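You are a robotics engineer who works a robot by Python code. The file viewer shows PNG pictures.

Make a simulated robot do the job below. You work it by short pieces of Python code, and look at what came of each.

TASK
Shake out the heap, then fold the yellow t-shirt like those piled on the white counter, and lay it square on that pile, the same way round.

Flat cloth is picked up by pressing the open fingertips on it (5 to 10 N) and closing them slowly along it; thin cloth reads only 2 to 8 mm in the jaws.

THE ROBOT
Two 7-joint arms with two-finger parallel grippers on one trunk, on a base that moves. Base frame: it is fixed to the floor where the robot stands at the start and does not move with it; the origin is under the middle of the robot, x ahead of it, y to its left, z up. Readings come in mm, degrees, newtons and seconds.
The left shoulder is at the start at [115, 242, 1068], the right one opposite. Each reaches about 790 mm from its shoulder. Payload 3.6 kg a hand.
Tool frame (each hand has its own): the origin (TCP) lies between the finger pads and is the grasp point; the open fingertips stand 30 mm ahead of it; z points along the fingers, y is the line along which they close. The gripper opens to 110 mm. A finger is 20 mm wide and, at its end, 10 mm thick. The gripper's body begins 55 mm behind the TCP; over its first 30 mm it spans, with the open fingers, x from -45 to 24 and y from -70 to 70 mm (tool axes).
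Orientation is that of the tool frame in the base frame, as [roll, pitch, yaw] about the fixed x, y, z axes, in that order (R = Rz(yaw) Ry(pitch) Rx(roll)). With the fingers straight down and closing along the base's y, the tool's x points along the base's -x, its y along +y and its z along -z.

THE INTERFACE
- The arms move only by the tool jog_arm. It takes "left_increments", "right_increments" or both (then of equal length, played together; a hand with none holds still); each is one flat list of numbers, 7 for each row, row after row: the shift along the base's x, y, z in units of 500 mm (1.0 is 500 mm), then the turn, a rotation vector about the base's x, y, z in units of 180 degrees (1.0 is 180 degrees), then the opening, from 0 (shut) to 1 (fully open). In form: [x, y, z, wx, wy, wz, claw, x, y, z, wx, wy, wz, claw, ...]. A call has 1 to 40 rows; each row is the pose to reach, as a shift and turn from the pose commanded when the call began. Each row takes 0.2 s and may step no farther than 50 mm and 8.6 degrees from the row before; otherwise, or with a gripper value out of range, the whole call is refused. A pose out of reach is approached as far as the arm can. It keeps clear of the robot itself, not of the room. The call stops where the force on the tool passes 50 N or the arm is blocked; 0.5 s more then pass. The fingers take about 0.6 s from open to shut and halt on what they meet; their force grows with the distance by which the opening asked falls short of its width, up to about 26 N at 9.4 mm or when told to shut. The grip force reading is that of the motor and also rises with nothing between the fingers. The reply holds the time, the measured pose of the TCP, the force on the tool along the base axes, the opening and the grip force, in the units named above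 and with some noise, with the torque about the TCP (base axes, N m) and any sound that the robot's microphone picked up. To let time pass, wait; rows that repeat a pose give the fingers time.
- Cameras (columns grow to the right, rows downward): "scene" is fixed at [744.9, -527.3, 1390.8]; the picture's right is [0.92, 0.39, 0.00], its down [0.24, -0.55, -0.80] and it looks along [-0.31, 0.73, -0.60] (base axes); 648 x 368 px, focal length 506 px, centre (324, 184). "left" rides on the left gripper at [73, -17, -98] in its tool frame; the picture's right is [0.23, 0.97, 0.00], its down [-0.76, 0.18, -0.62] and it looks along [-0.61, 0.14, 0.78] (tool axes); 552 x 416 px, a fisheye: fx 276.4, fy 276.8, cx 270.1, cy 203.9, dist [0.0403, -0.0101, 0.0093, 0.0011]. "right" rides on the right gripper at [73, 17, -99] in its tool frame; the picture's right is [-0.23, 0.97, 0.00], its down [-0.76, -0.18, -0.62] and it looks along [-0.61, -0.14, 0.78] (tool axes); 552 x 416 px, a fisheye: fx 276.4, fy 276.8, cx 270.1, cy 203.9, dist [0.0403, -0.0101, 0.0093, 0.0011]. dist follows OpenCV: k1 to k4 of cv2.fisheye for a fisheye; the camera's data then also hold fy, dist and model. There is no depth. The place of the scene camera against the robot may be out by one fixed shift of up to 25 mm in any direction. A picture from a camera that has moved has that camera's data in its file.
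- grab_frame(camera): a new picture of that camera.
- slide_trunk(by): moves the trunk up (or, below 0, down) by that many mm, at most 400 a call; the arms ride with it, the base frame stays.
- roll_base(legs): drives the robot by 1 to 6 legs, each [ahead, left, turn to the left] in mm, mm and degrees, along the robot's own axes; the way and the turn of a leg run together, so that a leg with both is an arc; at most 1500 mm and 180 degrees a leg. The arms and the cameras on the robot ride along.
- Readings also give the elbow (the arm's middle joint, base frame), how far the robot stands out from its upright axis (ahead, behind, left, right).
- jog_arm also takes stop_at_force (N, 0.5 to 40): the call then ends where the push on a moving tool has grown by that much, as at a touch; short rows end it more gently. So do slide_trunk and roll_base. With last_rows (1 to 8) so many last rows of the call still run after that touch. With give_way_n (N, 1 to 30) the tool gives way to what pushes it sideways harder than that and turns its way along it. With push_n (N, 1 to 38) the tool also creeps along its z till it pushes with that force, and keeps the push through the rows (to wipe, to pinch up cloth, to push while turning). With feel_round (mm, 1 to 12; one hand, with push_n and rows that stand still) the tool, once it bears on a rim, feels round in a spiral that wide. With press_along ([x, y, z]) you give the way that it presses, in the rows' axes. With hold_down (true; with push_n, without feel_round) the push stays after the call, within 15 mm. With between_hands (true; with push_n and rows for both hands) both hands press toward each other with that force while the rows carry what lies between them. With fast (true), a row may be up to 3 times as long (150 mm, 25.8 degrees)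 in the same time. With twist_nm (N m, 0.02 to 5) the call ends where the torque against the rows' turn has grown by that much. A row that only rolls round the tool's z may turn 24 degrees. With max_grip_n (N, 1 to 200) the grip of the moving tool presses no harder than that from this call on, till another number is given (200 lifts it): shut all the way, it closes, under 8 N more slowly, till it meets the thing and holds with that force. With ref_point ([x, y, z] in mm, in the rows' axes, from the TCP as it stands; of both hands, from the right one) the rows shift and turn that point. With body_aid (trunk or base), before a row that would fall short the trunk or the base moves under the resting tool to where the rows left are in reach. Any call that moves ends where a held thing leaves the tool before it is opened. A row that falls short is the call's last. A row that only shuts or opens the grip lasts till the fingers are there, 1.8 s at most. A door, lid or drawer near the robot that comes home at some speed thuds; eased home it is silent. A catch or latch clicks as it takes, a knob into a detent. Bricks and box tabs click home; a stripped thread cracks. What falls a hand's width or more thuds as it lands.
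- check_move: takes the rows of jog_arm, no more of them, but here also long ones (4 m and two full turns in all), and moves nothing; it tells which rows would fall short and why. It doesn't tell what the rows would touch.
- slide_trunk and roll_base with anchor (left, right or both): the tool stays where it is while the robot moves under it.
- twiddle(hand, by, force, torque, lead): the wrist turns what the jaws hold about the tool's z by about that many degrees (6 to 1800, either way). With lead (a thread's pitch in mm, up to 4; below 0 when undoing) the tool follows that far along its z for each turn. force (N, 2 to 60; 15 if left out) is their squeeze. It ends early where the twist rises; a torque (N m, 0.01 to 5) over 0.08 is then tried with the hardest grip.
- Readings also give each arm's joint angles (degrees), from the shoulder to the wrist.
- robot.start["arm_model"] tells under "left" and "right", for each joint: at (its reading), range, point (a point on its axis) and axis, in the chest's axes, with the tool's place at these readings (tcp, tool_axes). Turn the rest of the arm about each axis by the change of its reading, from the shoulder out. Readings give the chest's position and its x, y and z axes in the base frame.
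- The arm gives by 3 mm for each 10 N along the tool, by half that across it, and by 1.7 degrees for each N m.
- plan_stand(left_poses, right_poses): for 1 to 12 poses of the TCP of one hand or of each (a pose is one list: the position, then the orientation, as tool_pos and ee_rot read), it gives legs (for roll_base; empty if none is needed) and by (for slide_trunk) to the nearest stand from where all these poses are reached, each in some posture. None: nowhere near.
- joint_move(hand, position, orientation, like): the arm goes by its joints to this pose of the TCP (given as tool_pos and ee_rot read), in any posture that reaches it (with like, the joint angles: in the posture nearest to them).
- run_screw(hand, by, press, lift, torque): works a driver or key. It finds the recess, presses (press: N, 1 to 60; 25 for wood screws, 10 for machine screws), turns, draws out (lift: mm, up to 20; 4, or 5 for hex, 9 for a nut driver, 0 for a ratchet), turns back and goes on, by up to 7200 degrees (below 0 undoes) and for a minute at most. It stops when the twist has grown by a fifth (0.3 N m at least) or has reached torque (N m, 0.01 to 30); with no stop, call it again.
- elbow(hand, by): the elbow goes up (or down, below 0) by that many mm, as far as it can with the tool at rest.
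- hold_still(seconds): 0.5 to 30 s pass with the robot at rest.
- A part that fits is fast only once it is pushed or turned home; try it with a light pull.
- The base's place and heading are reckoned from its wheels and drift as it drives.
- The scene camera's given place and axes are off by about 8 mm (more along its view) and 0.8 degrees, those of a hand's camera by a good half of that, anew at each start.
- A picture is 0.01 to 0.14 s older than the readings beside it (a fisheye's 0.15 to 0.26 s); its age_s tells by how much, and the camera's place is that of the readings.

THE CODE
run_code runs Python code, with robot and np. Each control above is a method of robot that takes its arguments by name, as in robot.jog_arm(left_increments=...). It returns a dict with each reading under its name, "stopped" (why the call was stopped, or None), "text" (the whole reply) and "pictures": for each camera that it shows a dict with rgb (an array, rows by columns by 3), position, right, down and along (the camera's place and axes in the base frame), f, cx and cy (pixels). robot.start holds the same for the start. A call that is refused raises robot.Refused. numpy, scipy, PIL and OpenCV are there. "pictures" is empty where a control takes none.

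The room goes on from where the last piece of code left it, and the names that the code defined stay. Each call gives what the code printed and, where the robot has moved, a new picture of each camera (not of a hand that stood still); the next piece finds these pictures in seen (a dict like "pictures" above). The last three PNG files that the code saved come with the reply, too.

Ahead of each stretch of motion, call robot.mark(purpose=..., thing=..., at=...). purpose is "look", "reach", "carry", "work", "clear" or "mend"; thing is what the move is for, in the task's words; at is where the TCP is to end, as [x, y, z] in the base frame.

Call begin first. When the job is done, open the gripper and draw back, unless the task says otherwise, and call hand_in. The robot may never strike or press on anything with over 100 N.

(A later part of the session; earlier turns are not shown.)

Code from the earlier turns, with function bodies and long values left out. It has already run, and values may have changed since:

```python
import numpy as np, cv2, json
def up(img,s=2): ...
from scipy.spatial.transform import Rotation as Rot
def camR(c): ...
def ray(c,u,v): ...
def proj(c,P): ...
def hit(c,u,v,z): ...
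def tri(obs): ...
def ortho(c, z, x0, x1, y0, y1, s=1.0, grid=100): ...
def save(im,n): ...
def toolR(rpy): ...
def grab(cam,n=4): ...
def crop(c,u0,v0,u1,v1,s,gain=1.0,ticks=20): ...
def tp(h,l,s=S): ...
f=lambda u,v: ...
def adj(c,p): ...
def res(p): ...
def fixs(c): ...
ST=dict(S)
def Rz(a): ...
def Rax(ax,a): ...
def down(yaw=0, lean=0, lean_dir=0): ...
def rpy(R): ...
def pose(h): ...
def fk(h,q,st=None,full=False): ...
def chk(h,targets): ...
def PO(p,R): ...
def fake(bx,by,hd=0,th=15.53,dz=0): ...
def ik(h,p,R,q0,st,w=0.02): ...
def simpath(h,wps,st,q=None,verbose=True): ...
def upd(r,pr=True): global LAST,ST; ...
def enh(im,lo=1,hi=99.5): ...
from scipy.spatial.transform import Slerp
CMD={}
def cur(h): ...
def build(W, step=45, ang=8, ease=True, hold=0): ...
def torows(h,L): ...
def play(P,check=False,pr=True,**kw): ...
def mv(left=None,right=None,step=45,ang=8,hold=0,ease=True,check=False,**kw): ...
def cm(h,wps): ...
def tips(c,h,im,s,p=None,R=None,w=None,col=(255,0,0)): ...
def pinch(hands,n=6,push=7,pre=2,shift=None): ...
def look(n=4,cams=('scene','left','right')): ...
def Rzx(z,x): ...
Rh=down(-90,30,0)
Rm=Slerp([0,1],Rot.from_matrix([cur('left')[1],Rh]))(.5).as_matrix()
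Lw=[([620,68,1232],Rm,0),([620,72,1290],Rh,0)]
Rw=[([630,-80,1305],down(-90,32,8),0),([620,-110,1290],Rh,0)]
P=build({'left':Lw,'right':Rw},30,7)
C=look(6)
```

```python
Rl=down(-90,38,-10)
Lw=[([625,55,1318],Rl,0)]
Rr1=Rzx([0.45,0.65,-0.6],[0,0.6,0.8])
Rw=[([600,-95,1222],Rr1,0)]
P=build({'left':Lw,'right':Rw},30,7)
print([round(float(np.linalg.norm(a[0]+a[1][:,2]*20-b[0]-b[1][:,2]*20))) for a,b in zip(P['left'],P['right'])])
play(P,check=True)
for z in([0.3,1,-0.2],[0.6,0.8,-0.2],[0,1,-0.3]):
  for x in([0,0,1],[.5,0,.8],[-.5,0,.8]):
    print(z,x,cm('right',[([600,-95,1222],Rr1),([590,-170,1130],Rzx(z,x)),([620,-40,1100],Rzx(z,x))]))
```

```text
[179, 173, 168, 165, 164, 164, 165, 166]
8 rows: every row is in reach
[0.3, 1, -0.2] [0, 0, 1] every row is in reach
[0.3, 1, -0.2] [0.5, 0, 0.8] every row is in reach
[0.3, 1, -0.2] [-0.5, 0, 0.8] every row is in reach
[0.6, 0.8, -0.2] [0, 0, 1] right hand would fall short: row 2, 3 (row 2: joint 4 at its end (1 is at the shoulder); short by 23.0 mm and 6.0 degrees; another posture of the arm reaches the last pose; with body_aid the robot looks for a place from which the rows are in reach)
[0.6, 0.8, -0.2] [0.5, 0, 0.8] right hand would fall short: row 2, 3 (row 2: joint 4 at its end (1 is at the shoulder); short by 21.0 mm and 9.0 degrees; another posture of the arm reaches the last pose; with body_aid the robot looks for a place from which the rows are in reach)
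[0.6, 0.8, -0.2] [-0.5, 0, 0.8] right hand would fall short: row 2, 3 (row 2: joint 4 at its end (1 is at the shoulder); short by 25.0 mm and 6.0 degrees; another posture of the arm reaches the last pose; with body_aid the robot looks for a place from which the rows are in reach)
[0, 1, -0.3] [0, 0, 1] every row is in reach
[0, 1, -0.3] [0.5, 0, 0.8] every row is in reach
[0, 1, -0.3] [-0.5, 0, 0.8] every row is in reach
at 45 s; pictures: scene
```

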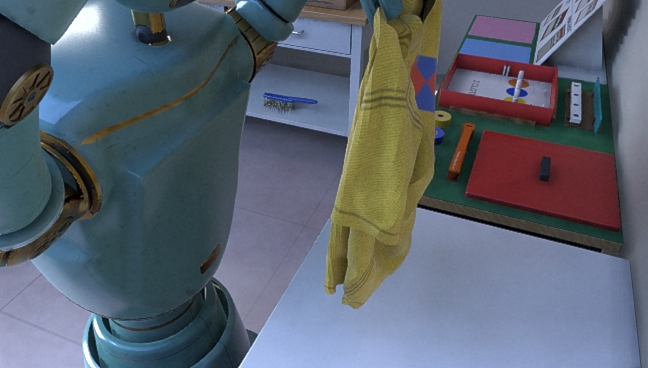

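```python
Rr1=Rzx([0.33,0.75,-0.55],[0,0.6,0.8]); Rr2=Rzx([0.25,1,-0.2],[0,0,1])
Lw=[([625,55,1318],Rl,0),(None,None,None),(None,None,None)]
Rw=[([612,-50,1195],Rr1,0),([610,-52,1180],Rzx([0.32,0.8,-0.5],[0,0.6,0.8]),0.6),([600,-135,1125],Rr2,0.68)]
P=build({'left':Lw,'right':Rw},30,7)
print([round(float(np.linalg.norm(a[0]+a[1][:,2]*20-b[0]-b[1][:,2]*20))) for a,b in zip(P['left'],P['right'])],[round(b[2],2) for b in P['right']])
play(P,check=True)
robot.mark(purpose='mend',thing='yellow t-shirt',at=[600,-135,1125])
play(P)
```

```text
[171, 152, 137, 127, 122, 123, 129, 138, 150, 170, 192, 216, 239, 250] [0.0, 0.0, 0.0, 0.0, 0.0, 0.0, 0.0, 0.0, 0.11, 0.61, 0.63, 0.65, 0.67, 0.68]
14 rows: every row is in reach
t 48.5 stopped: None
  left [624.9, 54.8, 1318.6] [142.6, 6.3, 88.0] F [-0.2, 0.0, -0.5] w 3.1 3.9 q [155.0, 21.0, -74.0, 85.0, 152.0, -134.0, 30.0] elb [472.0, 310.0, 1303.0]
  right [599.7, -135.0, 1125.1] [179.1, -79.0, 76.8] F [0.2, -1.4, 0.7] w 75.5 0.1 q [60.0, 33.0, -4.0, 134.0, -110.0, 90.0, -27.0] elb [493.0, -426.0, 901.0]
   left joints allow a turn about the tool's z of: [220.0, -160.0] | right joints allow a turn about the tool's z of: [240.0, -150.0] | robot x, y, heading: [167.3, -22.0, -0.1] | chest position: [266.6, -19.1, 1073.4]
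at 49 s; pictures: scene, right, left
```

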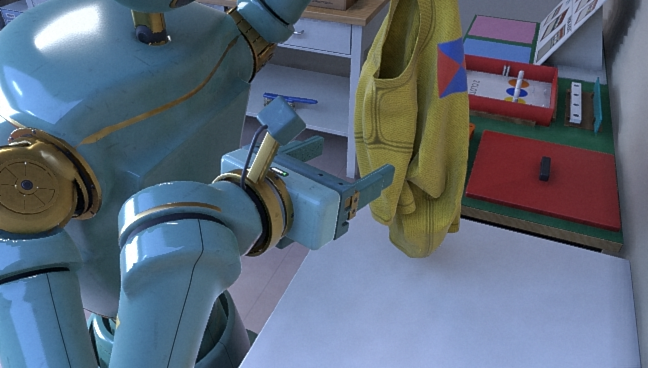

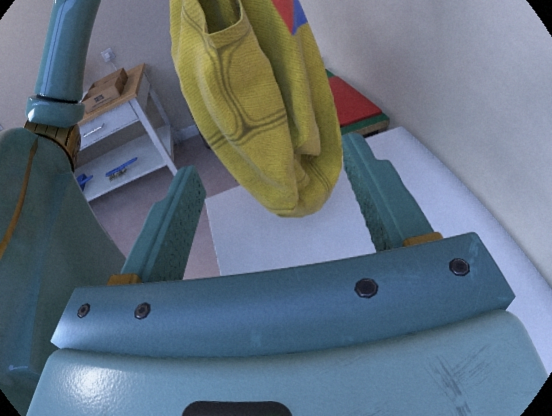

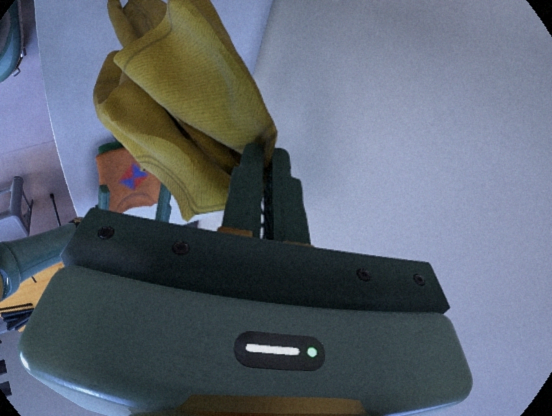

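```python
C=look(6)
save(enh(crop(C['right'],160,0,360,225,4)),'a')
save(enh(crop(C['scene'],340,0,480,265,4)),'b')
save(enh(crop(C['left'],80,0,300,230,4)),'c')
```

```text
at 50 s; pictures: a.png, b.png, c.png
```

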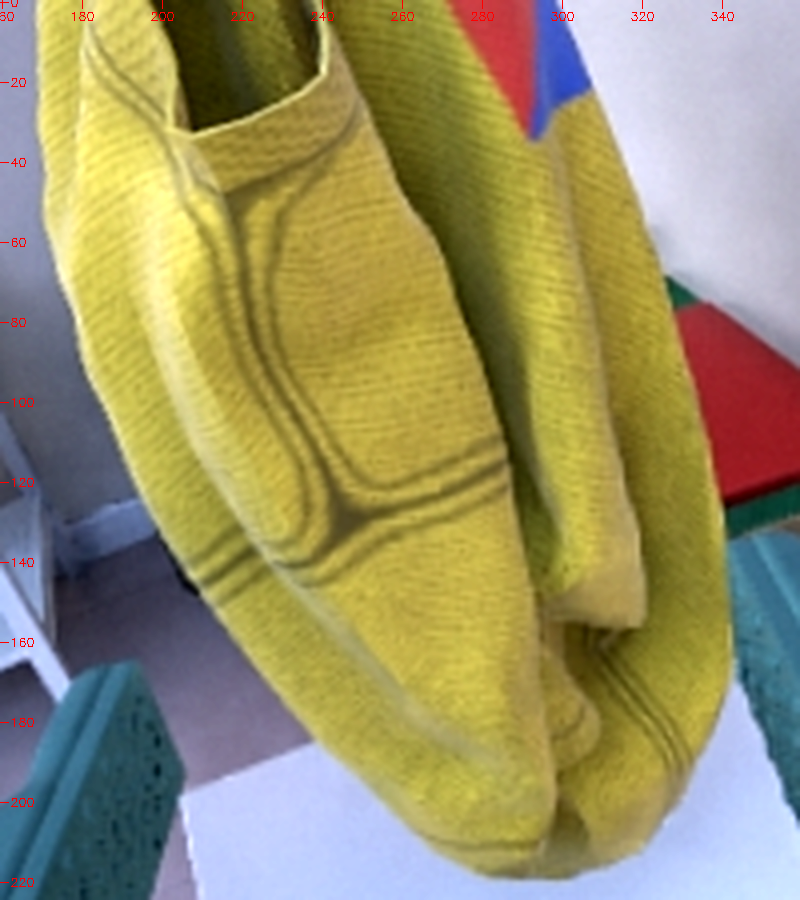

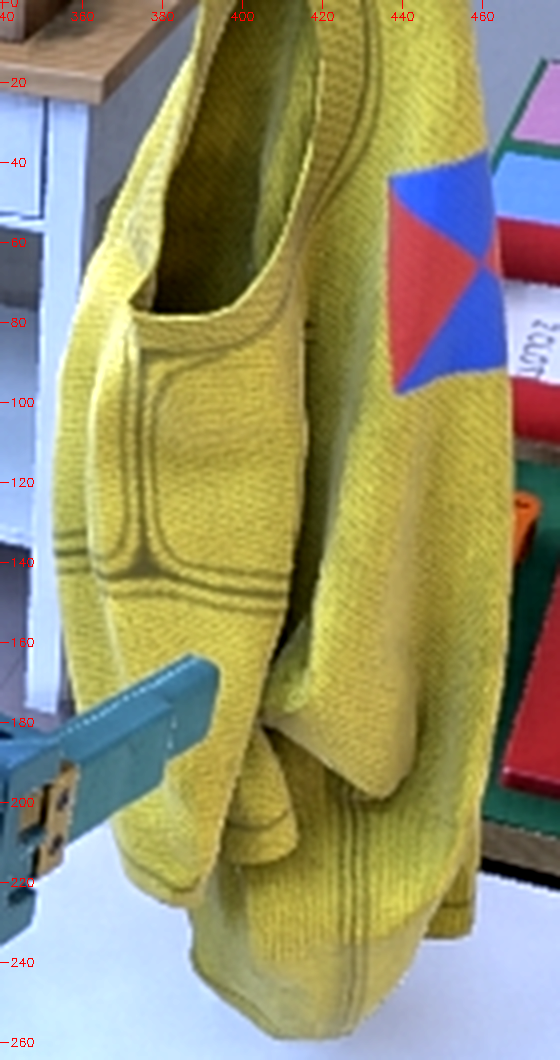

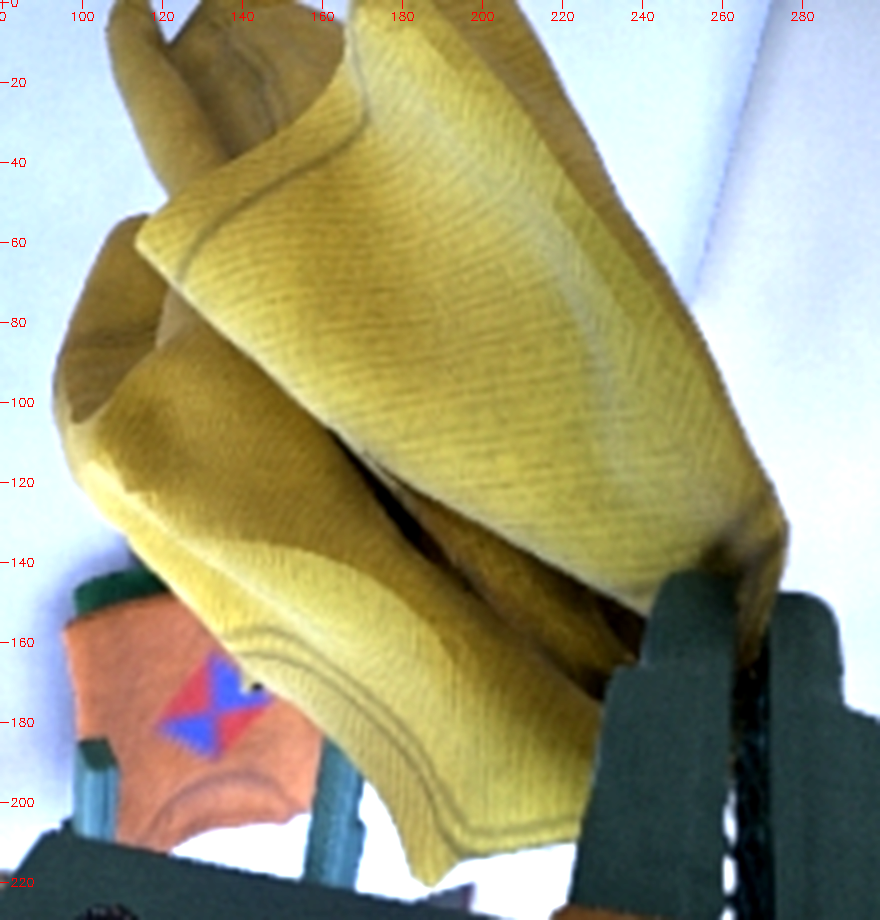

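```python
for n,a,b in [('tipA',(246,128),(375.5,141)),('stA',(217,51),(374.5,88)),('hpsA',(201,32),(372,77)),('armfront',(286,115),(411,149)),('ridge',(226,139),(364.5,144)),('armback',(209,146),(353.5,138)),('logo',(293,34),(438.5,98)),('slvend',(290,215),(388,226)),('hemseam',(329,200),(427,258))]:
    print(n,tri([(C['right'],*a),(C['scene'],*b)]))
print(tri([(C['right'],201,32),(C['scene'],372,77),(C['left'],144,171)]))
print(tri([(C['right'],217,51),(C['scene'],374.5,88),(C['left'],137,161)]))
im=up(C['scene']['rgb'],3); tips(C['scene'],'right',im,3); save(im[300:800,800:1400],'a')
```

```text
tipA (array([ 604.9,  -23.8, 1090.3]), [4.2, 4.2])
stA (array([ 604.4,  -48.4, 1167.3]), [3.8, 3.8])
hpsA (array([ 600.9,  -53.2, 1182. ]), [5.4, 5.4])
armfront (array([ 644.1,   -7.2, 1078.9]), [4.1, 4.1])
ridge (array([ 5.8490e+02, -2.0000e-01,  1.0701e+03]), [6.0, 6.0])
armback (array([ 565.7,   13. , 1064.2]), [3.6, 3.6])
logo (array([ 665.7,   -8.7, 1150.2]), [4.6, 4.6])
slvend (array([623.3,  -3. , 942.8]), [1.4, 1.4])
hemseam (array([684.3,  21.6, 894.8]), [9.9, 9.9])
(array([ 601.3,  -39.3, 1177.7]), [6.9, 5.9, 4.7])
(array([ 603.1,  -36.9, 1162.8]), [4.5, 4.2, 0.8])
at 50 s; pictures: a.png
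```

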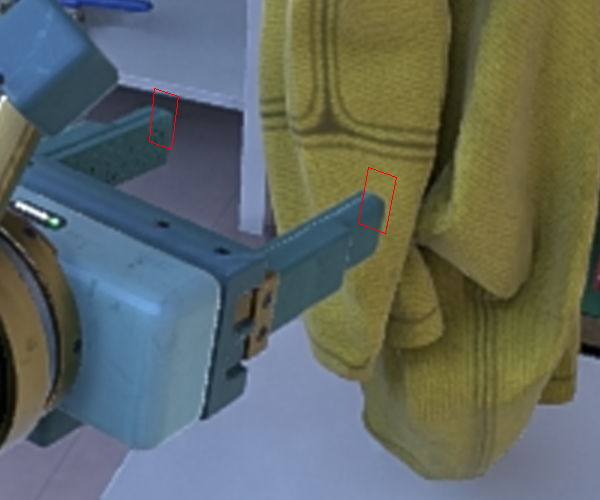

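```python
C0=C
Rg=Rzx([0.2,1,-0.13],[0,0,1]); z=Rg[:,2]; G=np.array([604,-16,1101.])
Rw=[(G-z*50,Rg,0.72)]
robot.mark(purpose='reach',thing='yellow t-shirt',at=G.tolist())
mv(right=Rw,step=28,ang=6)
C=look(5)
save(enh(crop(C['right'],160,0,380,240,4)),'a')
```

```text
t 51.6 stopped: None
  left [624.8, 54.6, 1318.5] [142.6, 6.2, 88.0] F [-0.3, -0.2, -0.2] w 3.1 3.9 q [155.0, 21.0, -74.0, 85.0, 152.0, -134.0, 30.0] elb [472.0, 309.0, 1303.0]
  right [593.9, -64.7, 1107.1] [-179.0, -82.9, 77.5] F [-0.1, -1.4, 0.8] w 78.3 0.0 q [59.0, 23.0, -15.0, 137.0, -120.0, 83.0, -22.0] elb [506.0, -377.0, 876.0]
   right joints allow a turn about the tool's z of: [230.0, -160.0] | robot x, y, heading: [167.3, -22.0, -0.1] | chest position: [266.9, -19.2, 1072.6]
at 52 s; pictures: scene, right, a.png
```

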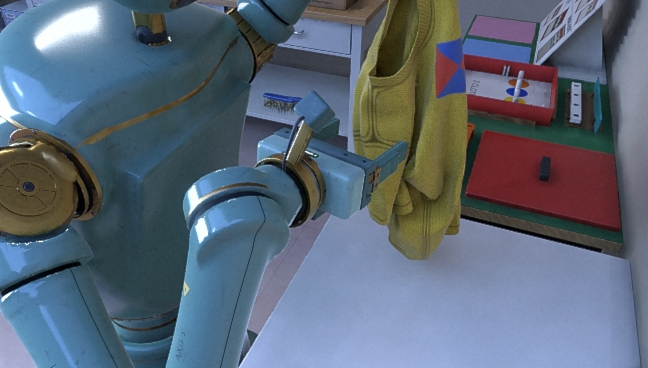

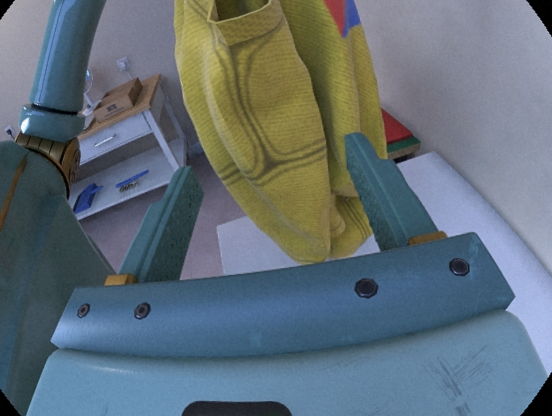

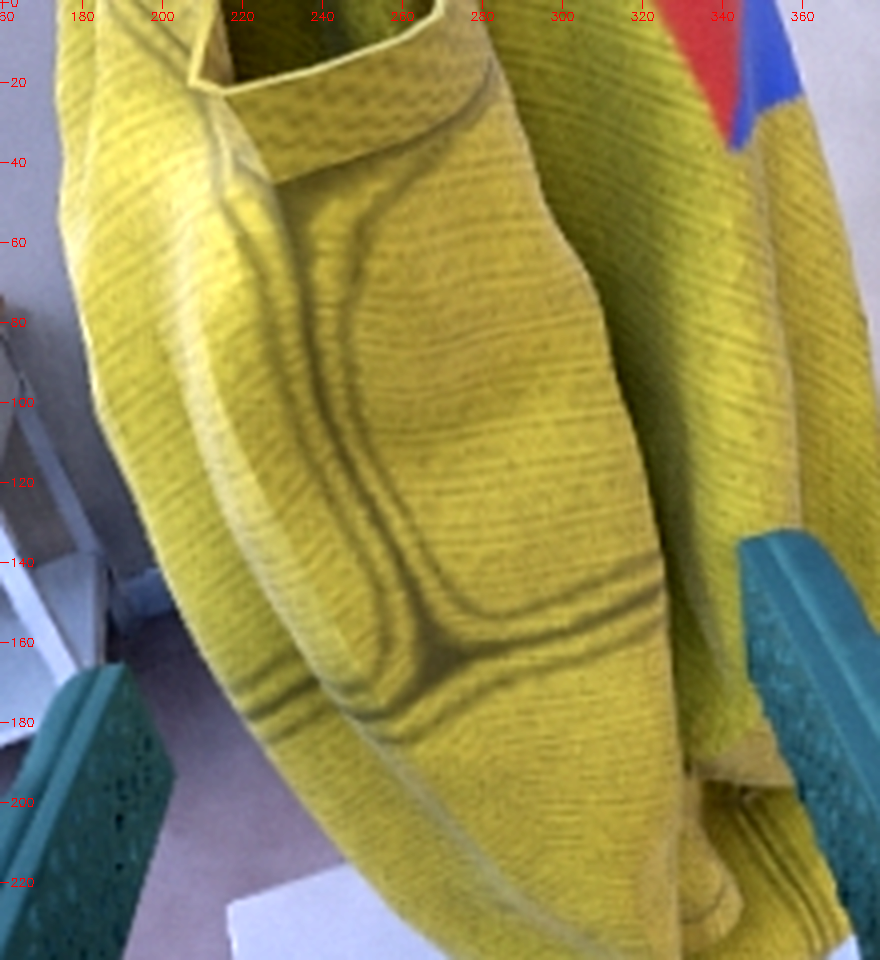

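```python
def sh(c,du,dv):
    c=dict(c); c['cx']-=du; c['cy']-=dv; return c
for n,a,b,s in [('tipA',(246,128),(269.5,164),(375.5,141)),('stA',(217,51),(232,51),(374.5,88)),('armfront',(286,115),(325,146),(411,149)),('ridge',(226,139),(246,178),(364.5,144)),('armback',(209,146),(222,179),(353.5,138))]:
    print(n,tri([(C0['right'],*a),(C['right'],*b)]),tri([(sh(C0['scene'],3,-6),*s),(C['right'],*b)]))
for zz in([0.2,1,-0.13],[0.2,1,-0.3],[0.1,1,-0.3]):
    simpath('right',[([604,-14,1100],Rzx(zz,[0,0,1]))],ST)
```

```text
tipA (array([ 602.9,  -17.9, 1091.4]), [2.1, 2.1]) (array([ 601.8,   -3.6, 1081.3]), [0.5, 0.5])
stA (array([ 601.2,  -22.6, 1163.9]), [2.1, 2.1]) (array([ 600.9,  -25.3, 1162.5]), [2.9, 2.9])
armfront (array([ 645.3,    3.8, 1076.1]), [1.0, 1.0]) (array([ 644.4,    2.7, 1076.5]), [0.3, 0.3])
ridge (array([ 585.8,  -32.1, 1097.5]), [0.7, 0.7]) (array([ 582.3,   15.6, 1061.7]), [0.7, 0.7])
armback (array([ 564.8,   17.4, 1066. ]), [0.7, 0.7]) (array([ 562.6,   29.8, 1058.3]), [0.9, 0.9])
r [ 604.  -14. 1100.] err 0 0 [  61.   17.  -24.  133. -129.   80.  -20.] elb [ 522. -342.  876.]
r [ 604.  -14. 1100.] err 0 0 [  70.   20.  -28.  131. -129.   88.  -18.] elb [ 544. -353.  914.]
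r [ 604.  -14. 1100.] err 0 0 [  70.   20.  -27.  128. -122.   88.  -25.] elb [ 545. -351.  914.]
at 52 s; pictures: none, as the robot has not moved
```

```python
Rg=Rzx([0.18,1,-0.28],[0,0,1]); z=Rg[:,2]; G=np.array([602,-12,1103.])
mv(right=[(G,Rg,0.72)],step=22,ang=5)
Ca=look(1,('right',)); save(Ca['right']['rgb'],'a')
```

```text
t 53.1 stopped: None
  left [624.8, 54.5, 1318.5] [142.5, 6.2, 88.0] F [-0.2, 0.0, -0.5] w 3.1 4.3 q [155.0, 21.0, -74.0, 85.0, 152.0, -134.0, 30.0] elb [472.0, 309.0, 1303.0]
  right [601.7, -11.7, 1103.2] [179.9, -74.6, 79.7] F [0.0, -1.3, 0.6] w 78.3 0.1 q [70.0, 20.0, -28.0, 131.0, -128.0, 86.0, -18.0] elb [544.0, -352.0, 914.0]
   right joints allow a turn about the tool's z of: [220.0, -170.0] | robot x, y, heading: [167.3, -22.0, -0.1] | chest position: [267.0, -19.3, 1072.6]
at 53 s; pictures: scene, right, a.png
```

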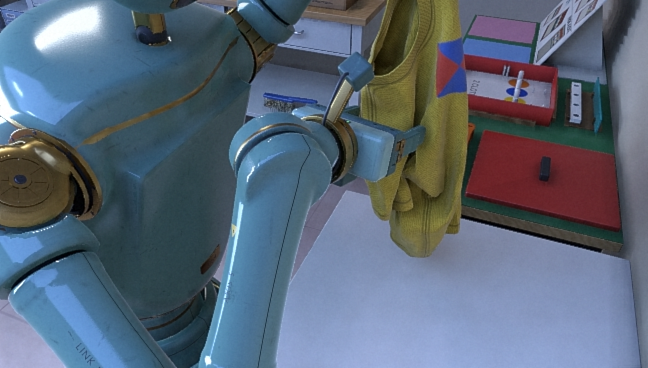

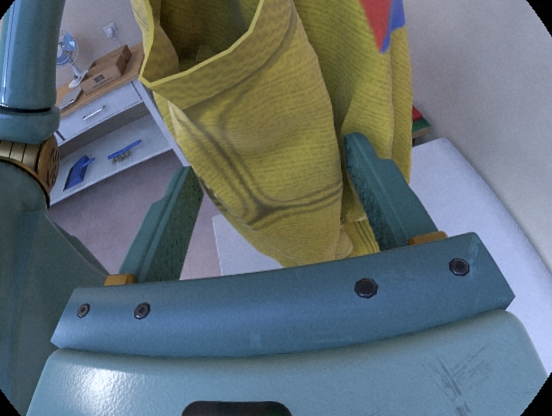

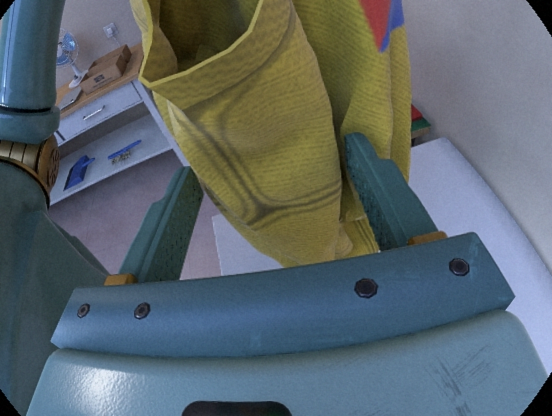

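```python
robot.mark(purpose='work',thing='yellow t-shirt',at=G.tolist())
p,R=cur('right')
play({'right':[(p+np.array([-2,0,0]),R,0.0)]})
```

```text
t 55.0 stopped: None
  left [624.9, 54.6, 1318.5] [142.6, 6.3, 88.0] F [-0.4, 0.1, -0.4] w 3.1 3.3 q [155.0, 21.0, -74.0, 85.0, 152.0, -134.0, 30.0] elb [472.0, 309.0, 1303.0]
  right [599.6, -12.6, 1102.8] [-179.1, -74.6, 78.7] F [0.1, -1.3, 0.6] w 3.3 6.4 q [70.0, 20.0, -28.0, 132.0, -128.0, 86.0, -18.0] elb [544.0, -353.0, 914.0]
   right joints allow a turn about the tool's z of: [220.0, -170.0] | robot x, y, heading: [167.3, -22.0, -0.1] | chest position: [267.0, -19.2, 1072.6]
at 55 s; pictures: scene, right
```

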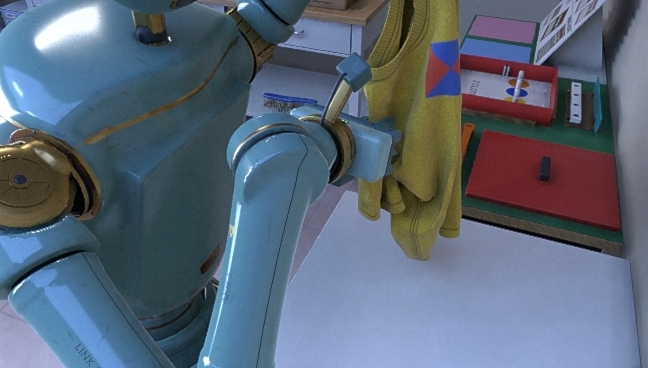

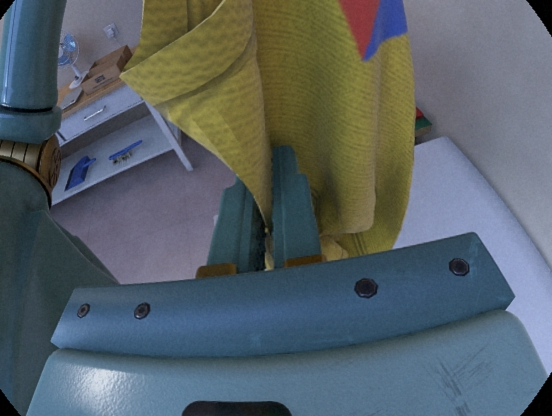

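```python
Rh=down(-90,32,0)
Rm=Slerp([0,1],Rot.from_matrix([cur('right')[1],Rh]))(.5).as_matrix()
Lw=[([620,70,1305],down(-90,35,-5),0),([610,90,1290],Rh,0)]
Rw=[([605,-95,1195],Rm,0),([610,-120,1290],Rh,0)]
P=build({'left':Lw,'right':Rw},30,7)
print([round(float(np.linalg.norm(a[0]+a[1][:,2]*20-b[0]-b[1][:,2]*20))) for a,b in zip(P['left'],P['right'])])
play(P,check=True)
```

```text
[207, 200, 194, 191, 189, 188, 188, 189, 192, 196, 201, 207, 210]
13 rows: every row is in reach
at 56 s; pictures: scene
```

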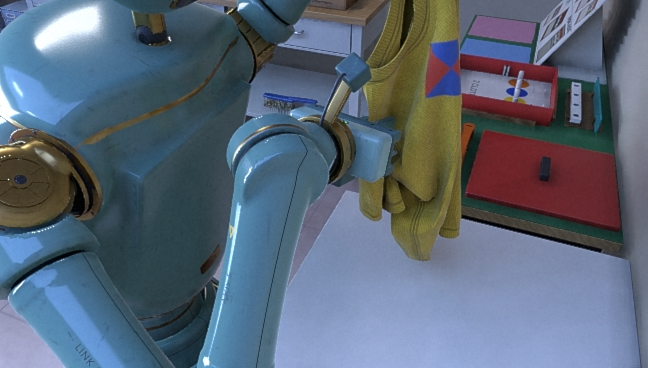

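```python
robot.mark(purpose='work',thing='yellow t-shirt',at=[610,-120,1290])
play(P)
```

```text
t 59.3 stopped: None
  left [609.4, 89.9, 1291.0] [148.0, 0.1, 89.9] F [-0.2, 0.0, -0.2] w 3.1 3.7 q [158.0, 26.0, -81.0, 91.0, 162.0, -137.0, 31.0] elb [455.0, 334.0, 1306.0]
  right [610.5, -120.5, 1290.2] [147.9, -0.1, 89.7] F [-0.5, 0.4, -0.4] w 2.9 25.8 q [157.0, 25.0, -79.0, 90.0, -126.0, 140.0, -73.0] elb [466.0, -365.0, 1304.0]
   left joints allow a turn about the tool's z of: [210.0, -150.0] | right joints allow a turn about the tool's z of: [260.0, -100.0] | robot x, y, heading: [167.3, -22.0, -0.1] | chest position: [266.5, -19.0, 1074.1]
at 59 s; pictures: scene, right, left
```

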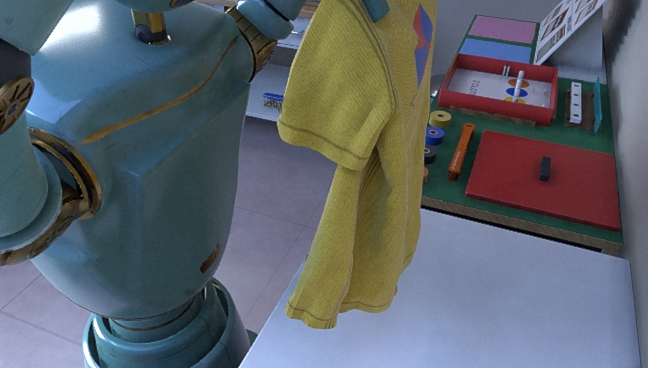

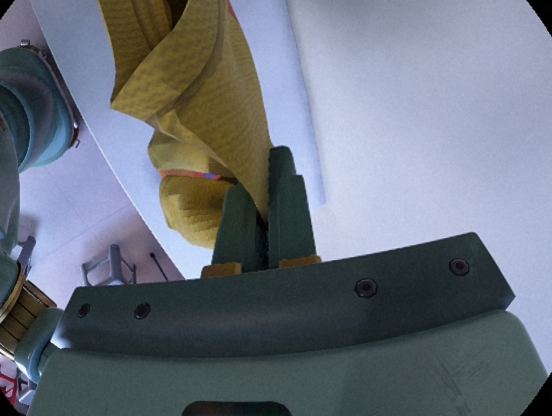

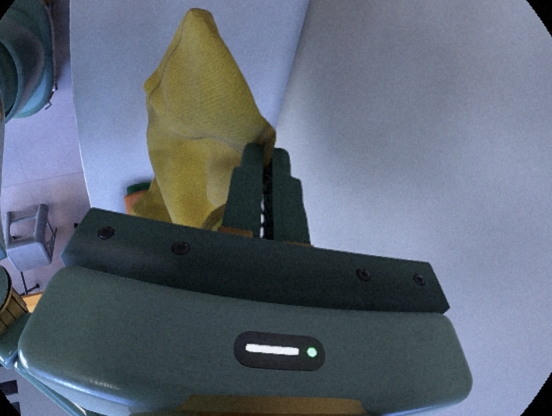

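```python
print(ST['time'], ST['left_tool_pos'], ST['right_tool_pos'])
C=look(5)
save(enh(crop(C['left'],100,0,320,240,4)),'a')
save(enh(crop(C['right'],80,0,320,255,4)),'b')
save(enh(crop(C['scene'],260,0,460,340,3)),'c')
for uv in[(325,328),(288,316),(385,311),(279,137),(360,170)]: print(uv,[hit(C['scene'],*uv,z).round(0).tolist() for z in(830,860,890,920,1100,1130,1160)])
```

```text
59.3 [609.4, 89.9, 1291.0] [610.5, -120.5, 1290.2]
(325, 328) [[576.0, -108.0, 830.0], [584.0, -130.0, 860.0], [593.0, -152.0, 890.0], [602.0, -173.0, 920.0], [655.0, -303.0, 1100.0], [664.0, -324.0, 1130.0], [672.0, -346.0, 1160.0]]
(288, 316) [[520.0, -109.0, 830.0], [532.0, -131.0, 860.0], [544.0, -152.0, 890.0], [555.0, -174.0, 920.0], [626.0, -303.0, 1100.0], [638.0, -325.0, 1130.0], [649.0, -346.0, 1160.0]]
(385, 311) [[642.0, -49.0, 830.0], [648.0, -74.0, 860.0], [653.0, -99.0, 890.0], [658.0, -124.0, 920.0], [690.0, -272.0, 1100.0], [695.0, -297.0, 1130.0], [700.0, -321.0, 1160.0]]
(279, 137) [[293.0, 319.0, 830.0], [317.0, 275.0, 860.0], [341.0, 230.0, 890.0], [365.0, 186.0, 920.0], [508.0, -80.0, 1100.0], [532.0, -124.0, 1130.0], [556.0, -169.0, 1160.0]]
(360, 170) [[496.0, 267.0, 830.0], [509.0, 225.0, 860.0], [522.0, 184.0, 890.0], [535.0, 142.0, 920.0], [614.0, -107.0, 1100.0], [627.0, -149.0, 1130.0], [640.0, -190.0, 1160.0]]
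at 62 s; pictures: a.png, b.png, c.png
```

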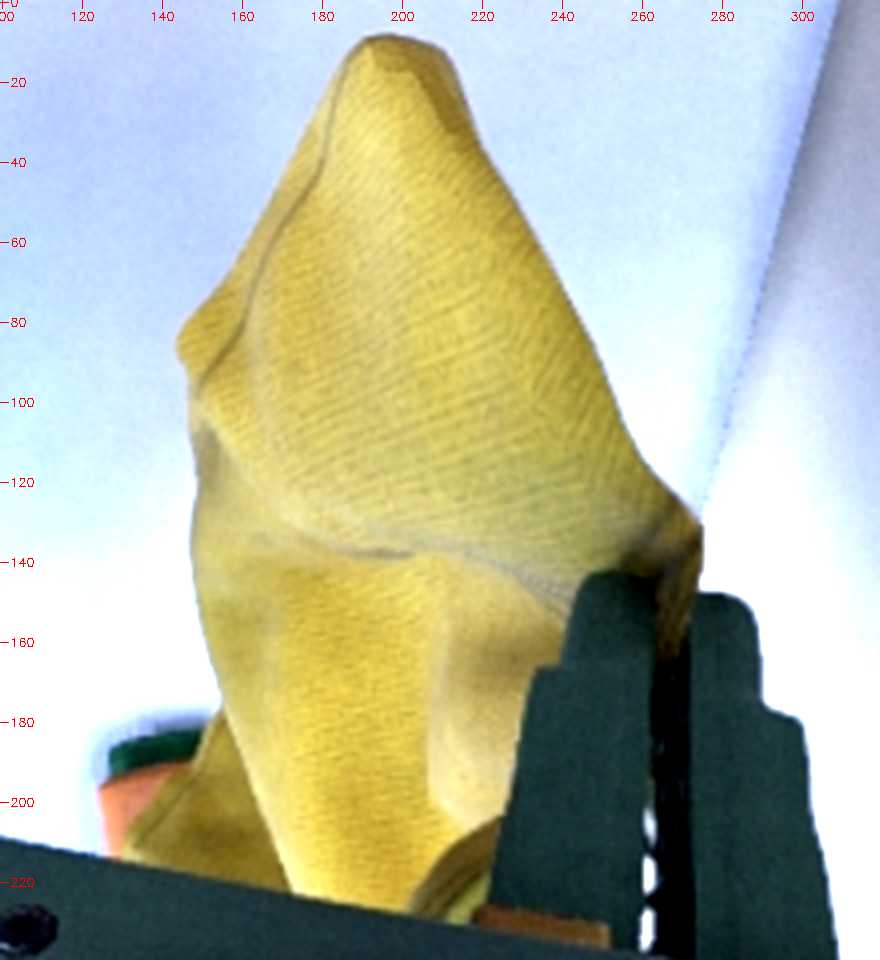

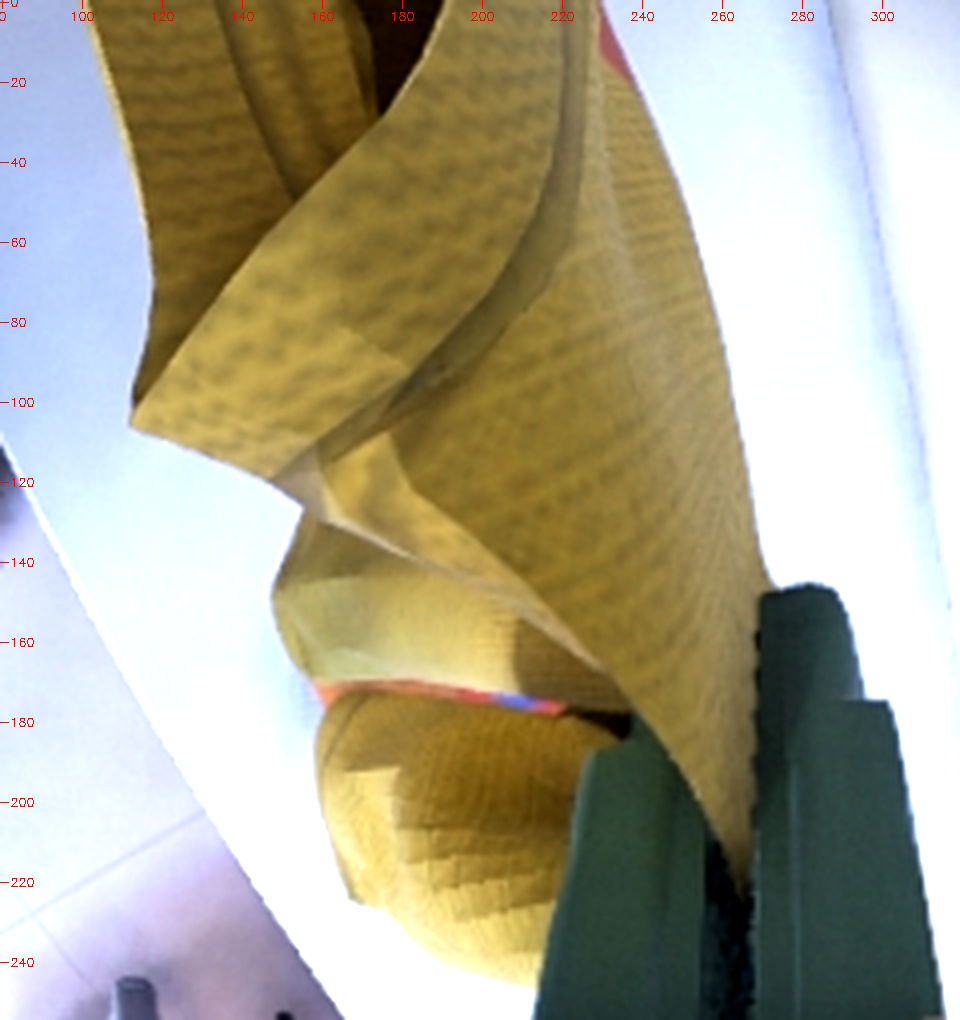

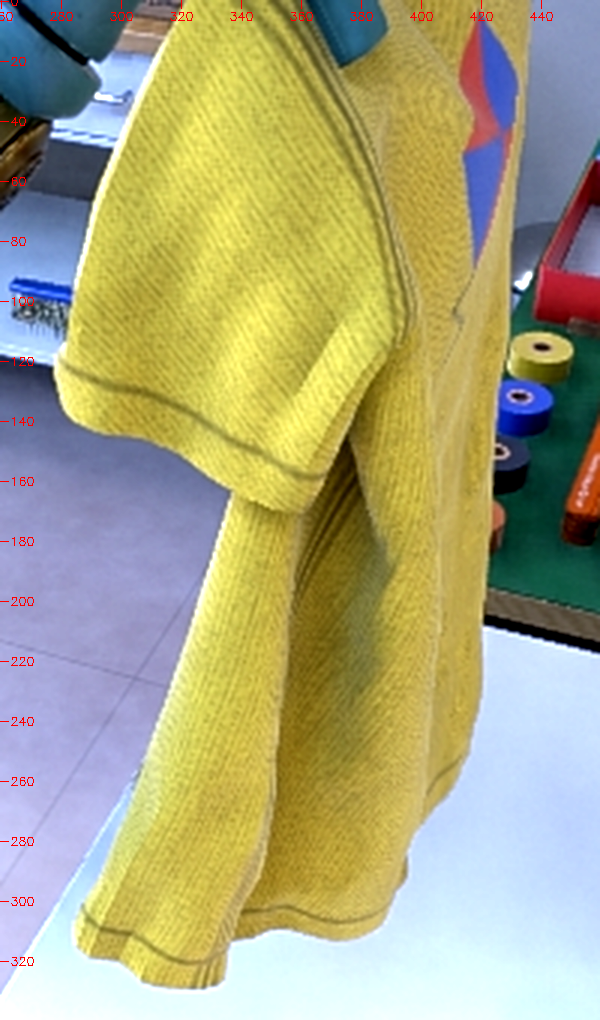

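```python
Rh=down(-90,36,0)
xz=[(615,1290),(660,1305),(590,1255),(665,1305),(590,1255),(660,1300),(615,1275),(615,1275)]
P={h:[(np.array([x,y,z],float),Rh,0) for x,z in xz] for h,y in(('left',95),('right',-125))}
play(P,check=True)
robot.mark(purpose='work',thing='yellow t-shirt (shake out)',at=[615,-125,1275])
r=play(P,fast=True)
```

```text
8 rows: every row is in reach
t 64.8 stopped: None
  left [616.7, 94.9, 1274.5] [143.9, 0.2, 89.9] F [0.0, -0.5, 0.2] w 3.1 3.9 q [154.0, 28.0, -77.0, 97.0, 155.0, -136.0, 33.0] elb [467.0, 347.0, 1290.0]
  right [617.3, -125.1, 1275.4] [143.9, -0.2, 90.2] F [-0.1, 0.0, -0.5] w 2.9 26.1 q [154.0, 28.0, -77.0, 97.0, -128.0, 137.0, -69.0] elb [473.0, -378.0, 1292.0]
   left joints allow a turn about the tool's z of: [220.0, -150.0] | right joints allow a turn about the tool's z of: [260.0, -110.0] | robot x, y, heading: [167.3, -22.0, -0.1] | chest position: [266.6, -19.1, 1074.1]
at 65 s; pictures: scene, right, left
```

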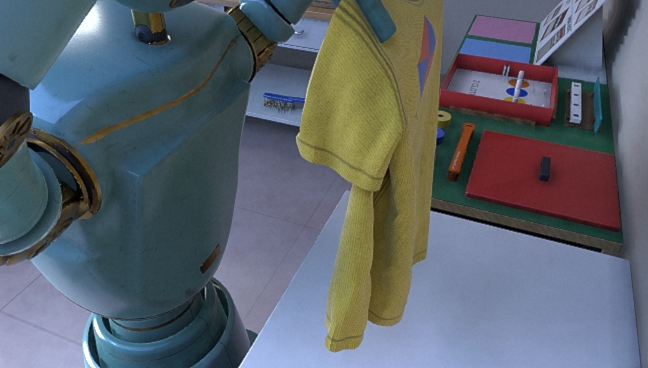

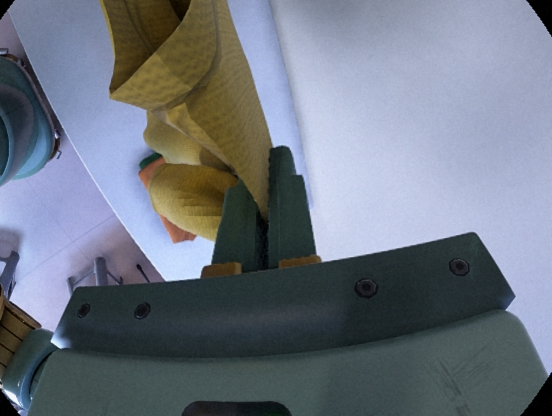

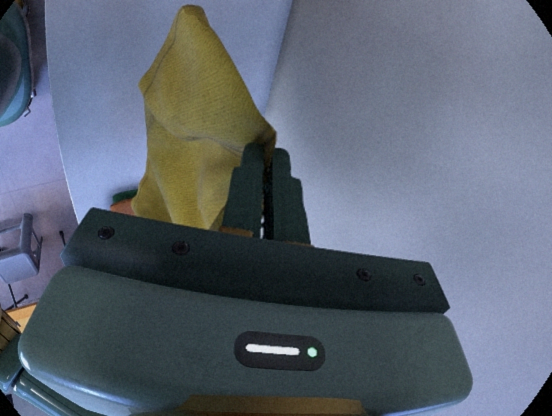

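```python
def Rlean(fw,inw): # yaw -90, fingertips leaning fw toward +x and inw toward -y
    return Rax([1,0,0],-inw)@down(-90,fw,0)
print(Rlean(0,20)[:,2])
def laypath(xb,fw,inw,zlow=1110):
    T=[(530,1255,fw+12,inw),(xb,1235,fw,inw),(xb,zlow,fw,inw),(560,975,10,inw*.7),(680,885,10,inw*.4),(840,848,10,0)]
    L=[];Rr=[]
    for x,z,a,b in T:
        Rl_=Rlean(a,b); Rr_=Rlean(a,0)
        L.append((np.array([x,96,z-20.])-Rl_[:,2]*20,Rl_,0)); Rr.append((np.array([x,-126,z-20.])-Rr_[:,2]*20,Rr_,0))
    return L,Rr
for xb,fw,inw in[(445,5,20),(445,20,20),(445,20,0),(460,15,30),(430,10,30)]:
    L,Rr=laypath(xb,fw,inw); print(xb,fw,inw,end=' '); mv(L,Rr,check=True)
```

```text
[ 0.         -0.34202014 -0.93969262]
445 5 20 21 rows: left hand would fall short: row 3, 4, 5, 6, 7, 8, 9, 11 (row 3: joint 5 at its end (1 is at the shoulder); short by 14.0 mm and 4.0 degrees; another posture of the arm reaches the last pose; with body_aid the robot looks for a place from which the rows are in reach)
445 20 20 20 rows: left hand would fall short: row 4, 5, 6, 7, 8, 9, 10, 11, 12, 13 (row 4: joint 1, 5 at its end (1 is at the shoulder); short by 12.0 mm and 1.0 degrees; another posture of the arm reaches the last pose; with body_aid the robot looks for a place from which the rows are in reach)
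right hand would fall short: row 8, 9, 10, 11, 12, 13, 14, 15 (row 8: the arm would meet the robot's body; short by 20.0 mm and 0.0 degrees; another posture of the arm reaches the last pose; with body_aid the robot looks for a place from which the rows are in reach)
445 20 0 20 rows: left hand would fall short: row 3, 4, 5, 6, 7, 8 (row 3: joint 1, 5 at its end (1 is at the shoulder); short by 32.0 mm and 2.0 degrees; another posture of the arm reaches the last pose; with body_aid the robot looks for a place from which the rows are in reach)
right hand would fall short: row 8, 9, 10, 11, 12, 13, 14, 15 (row 8: the arm would meet the robot's body; short by 29.0 mm and 0.0 degrees; another posture of the arm reaches the last pose; with body_aid the robot looks for a place from which the rows are in reach)
460 15 30 21 rows: left hand would fall short: row 6, 7, 10, 11, 12, 13, 14 (row 6: joint 5 at its end (1 is at the shoulder); short by 31.0 mm and 5.0 degrees; another posture of the arm reaches the last pose; with body_aid the robot looks for a place from which the rows are in reach)
430 10 30 22 rows: left hand would fall short: row 6, 7, 8, 9, 10, 11, 12, 13, 14, 15 (row 6: joint 5 at its end (1 is at the shoulder); short by 43.0 mm and 4.0 degrees; another posture of the arm reaches the last pose; with body_aid the robot looks for a place from which the rows are in reach)
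at 68 s; pictures: scene
```

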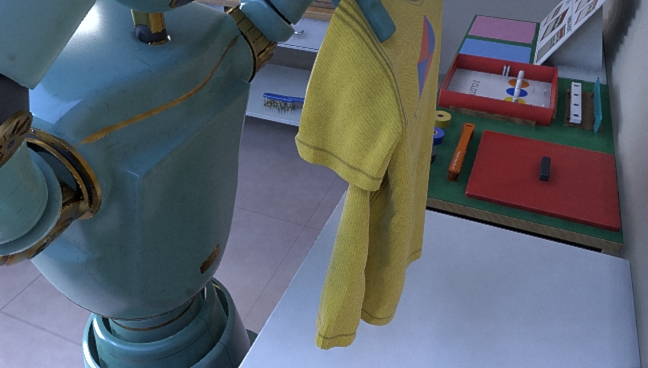

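```python
robot.mark(purpose='carry',thing='yellow t-shirt',at=[467,-125,1275])
upd(robot.roll_base(legs=[[-150,0,0]])); CMD.clear()
def path2(T,yl=96,yr=-126):
    L=[];Rr=[]
    for x,z,a,b in T:
        Rl_=Rlean(a,b); Rr_=Rlean(a,0)
        L.append((np.array([x,yl,z*1.])-Rl_[:,2]*20,Rl_,0)); Rr.append((np.array([x,yr,z*1.])-Rr_[:,2]*20,Rr_,0))
    return L,Rr
L,Rr=path2([(440,1235,25,5),(425,1130,15,12),(440,960,8,15),(530,885,8,15),(690,850,12,15)])
mv(L,Rr,step=35,check=True)
```

```text
t 69.5 stopped: None
  left [468.3, 95.5, 1274.4] [143.9, 0.2, 90.1] F [-0.4, -0.5, 0.0] w 3.1 4.0 q [154.0, 28.0, -77.0, 97.0, 155.0, -136.0, 33.0] elb [318.0, 347.0, 1290.0]
  right [469.6, -124.3, 1274.8] [144.0, -0.2, 90.3] F [-0.1, -0.1, -0.4] w 2.9 26.1 q [154.0, 28.0, -77.0, 97.0, -128.0, 137.0, -68.0] elb [325.0, -378.0, 1291.0]
   robot x, y, heading: [20.1, -18.9, 0.6] | chest position: [118.3, -19.2, 1073.9]
19 rows: every row is in reach
at 70 s; pictures: scene, right, left
```

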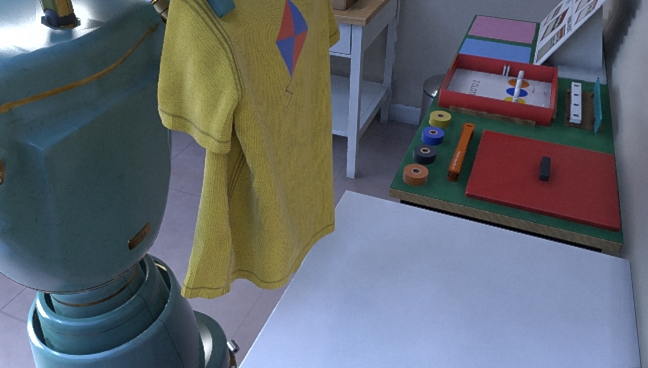

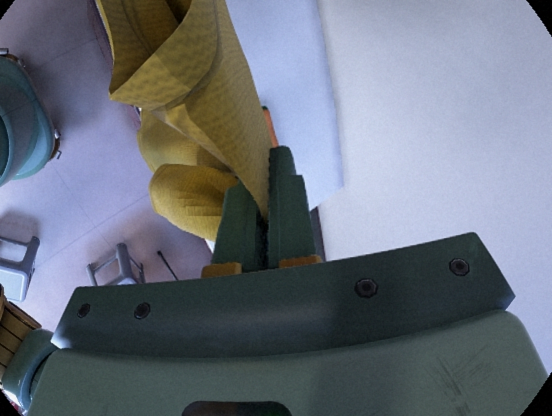

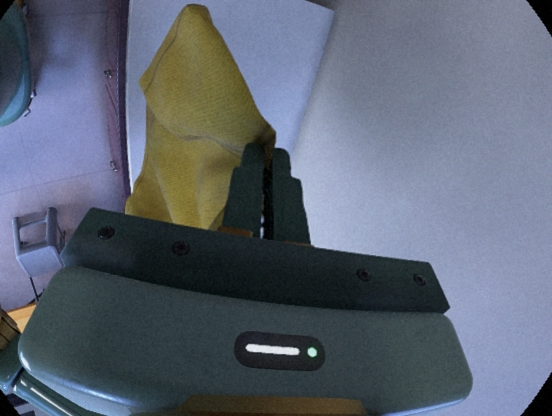

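```python
L,Rr=path2([(435,1235,25,5),(420,1130,15,10),(435,960,8,12),(530,885,8,12),(680,850,12,12)],95,-125)
robot.mark(purpose='carry',thing='yellow t-shirt',at=Rr[-1][0].tolist())
mv(L,Rr,step=32)
```

```text
t 71.3 stopped: None
  left [424.6, 96.4, 1245.2] [154.6, 5.3, 89.9] F [-0.5, -0.1, 0.0] w 3.1 4.1 q [170.0, 33.0, -96.0, 103.0, 164.0, -113.0, 19.0] elb [257.0, 370.0, 1317.0]
  right [418.8, -125.0, 1227.4] [157.9, -0.1, 90.1] F [-0.3, 0.1, -0.2] w 2.9 26.0 q [150.0, 29.0, -73.0, 104.0, -119.0, 143.0, -63.0] elb [337.0, -385.0, 1276.0]
   left hand out of reach, approached as far as the arm can: row 3 (row 3: joint 1, 5 at its end (1 is at the shoulder); short by 19.0 mm and 4.0 degrees) | left joints allow a turn about the tool's z of: [200.0, -150.0] | right joints allow a turn about the tool's z of: [250.0, -110.0] | robot x, y, heading: [20.0, -18.9, 0.6] | chest position: [117.2, -19.2, 1073.6]
at 71 s; pictures: scene, right, left
```

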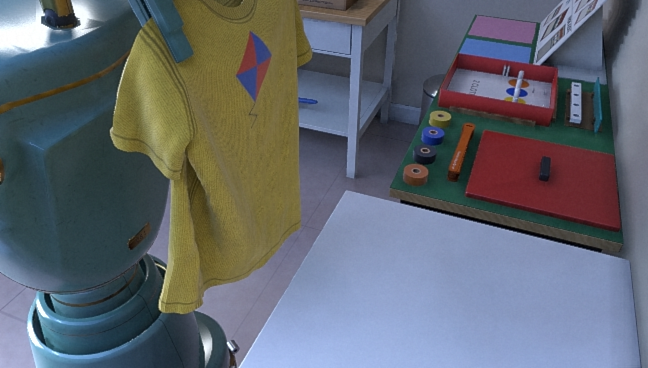

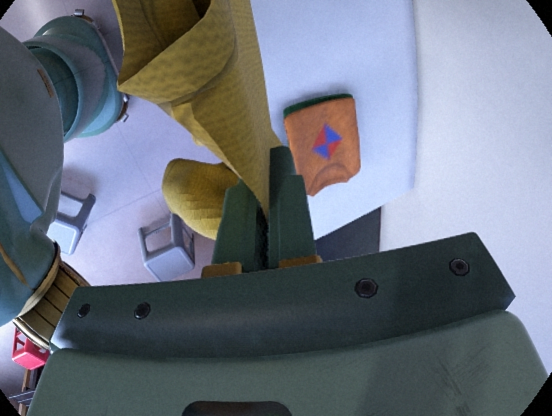

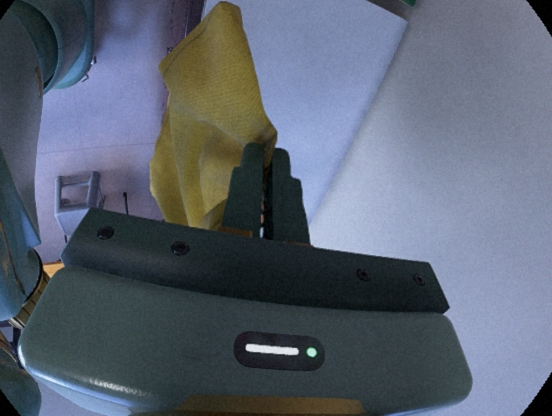

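```python
def okP(P):
    N=len(next(iter(P.values()))); k=(N+39)//40
    t=robot.check_move(**{h+'_increments':torows(h,L[::-1][::k][::-1]) for h,L in P.items()})['text']
    return t.startswith('every row'),t
def go(left=None,right=None,step=45,ang=8,hold=0,ease=True,**kw):
    W={h:w for h,w in(('left',left),('right',right)) if w}
    P=build(W,step,ang,ease,hold); ok,t=okP(P)
    if not ok: print('NOT MOVED:',t); return None
    return play(P,**kw)
for T in([(438,1190,32,5),(438,1100,28,8),(445,960,12,12),(530,885,8,12),(680,850,12,12)],
         [(445,1200,35,8),(445,1100,30,12),(450,960,15,12),(530,885,8,12),(680,850,12,12)],
         [(440,1170,22,10),(440,1100,18,12),(445,960,8,12),(530,885,8,12),(680,850,12,12)]):
    L,Rr=path2(T,95,-125); print(okP(build({'left':L,'right':Rr},32)))
```

```text
(True, 'every row is in reach')
(True, 'every row is in reach')
(True, 'every row is in reach')
at 74 s; pictures: scene
```

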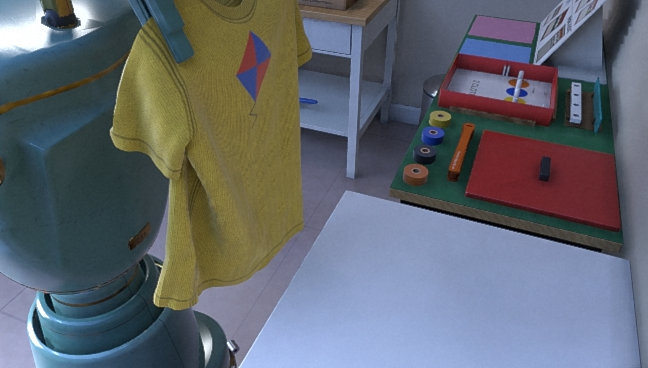

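```python
L,Rr=path2([(440,1170,24,9),(440,1100,20,12),(445,960,8,12),(530,885,8,12),(680,850,12,12)],95,-125)
robot.mark(purpose='carry',thing='yellow t-shirt',at=Rr[-1][0].tolist())
go(L,Rr,step=32)
```

```text
t 79.2 stopped: None
  left [676.0, 99.4, 869.8] [168.3, 11.9, 89.9] F [-0.3, -0.4, 0.1] w 3.1 4.6 q [102.0, 26.0, -88.0, 76.0, 111.0, -87.0, -14.0] elb [426.0, 336.0, 1055.0]
  right [676.8, -125.5, 868.8] [168.4, 0.2, 89.8] F [-0.3, 0.0, -0.2] w 2.9 26.1 q [102.0, 20.0, -87.0, 73.0, -135.0, 101.0, -68.0] elb [441.0, -337.0, 1053.0]
   left joints allow a turn about the tool's z of: [160.0, -210.0] | right joints allow a turn about the tool's z of: [250.0, -110.0] | robot x, y, heading: [20.1, -18.9, 0.6] | chest position: [117.7, -19.5, 1074.7]
at 79 s; pictures: scene, right, left
```

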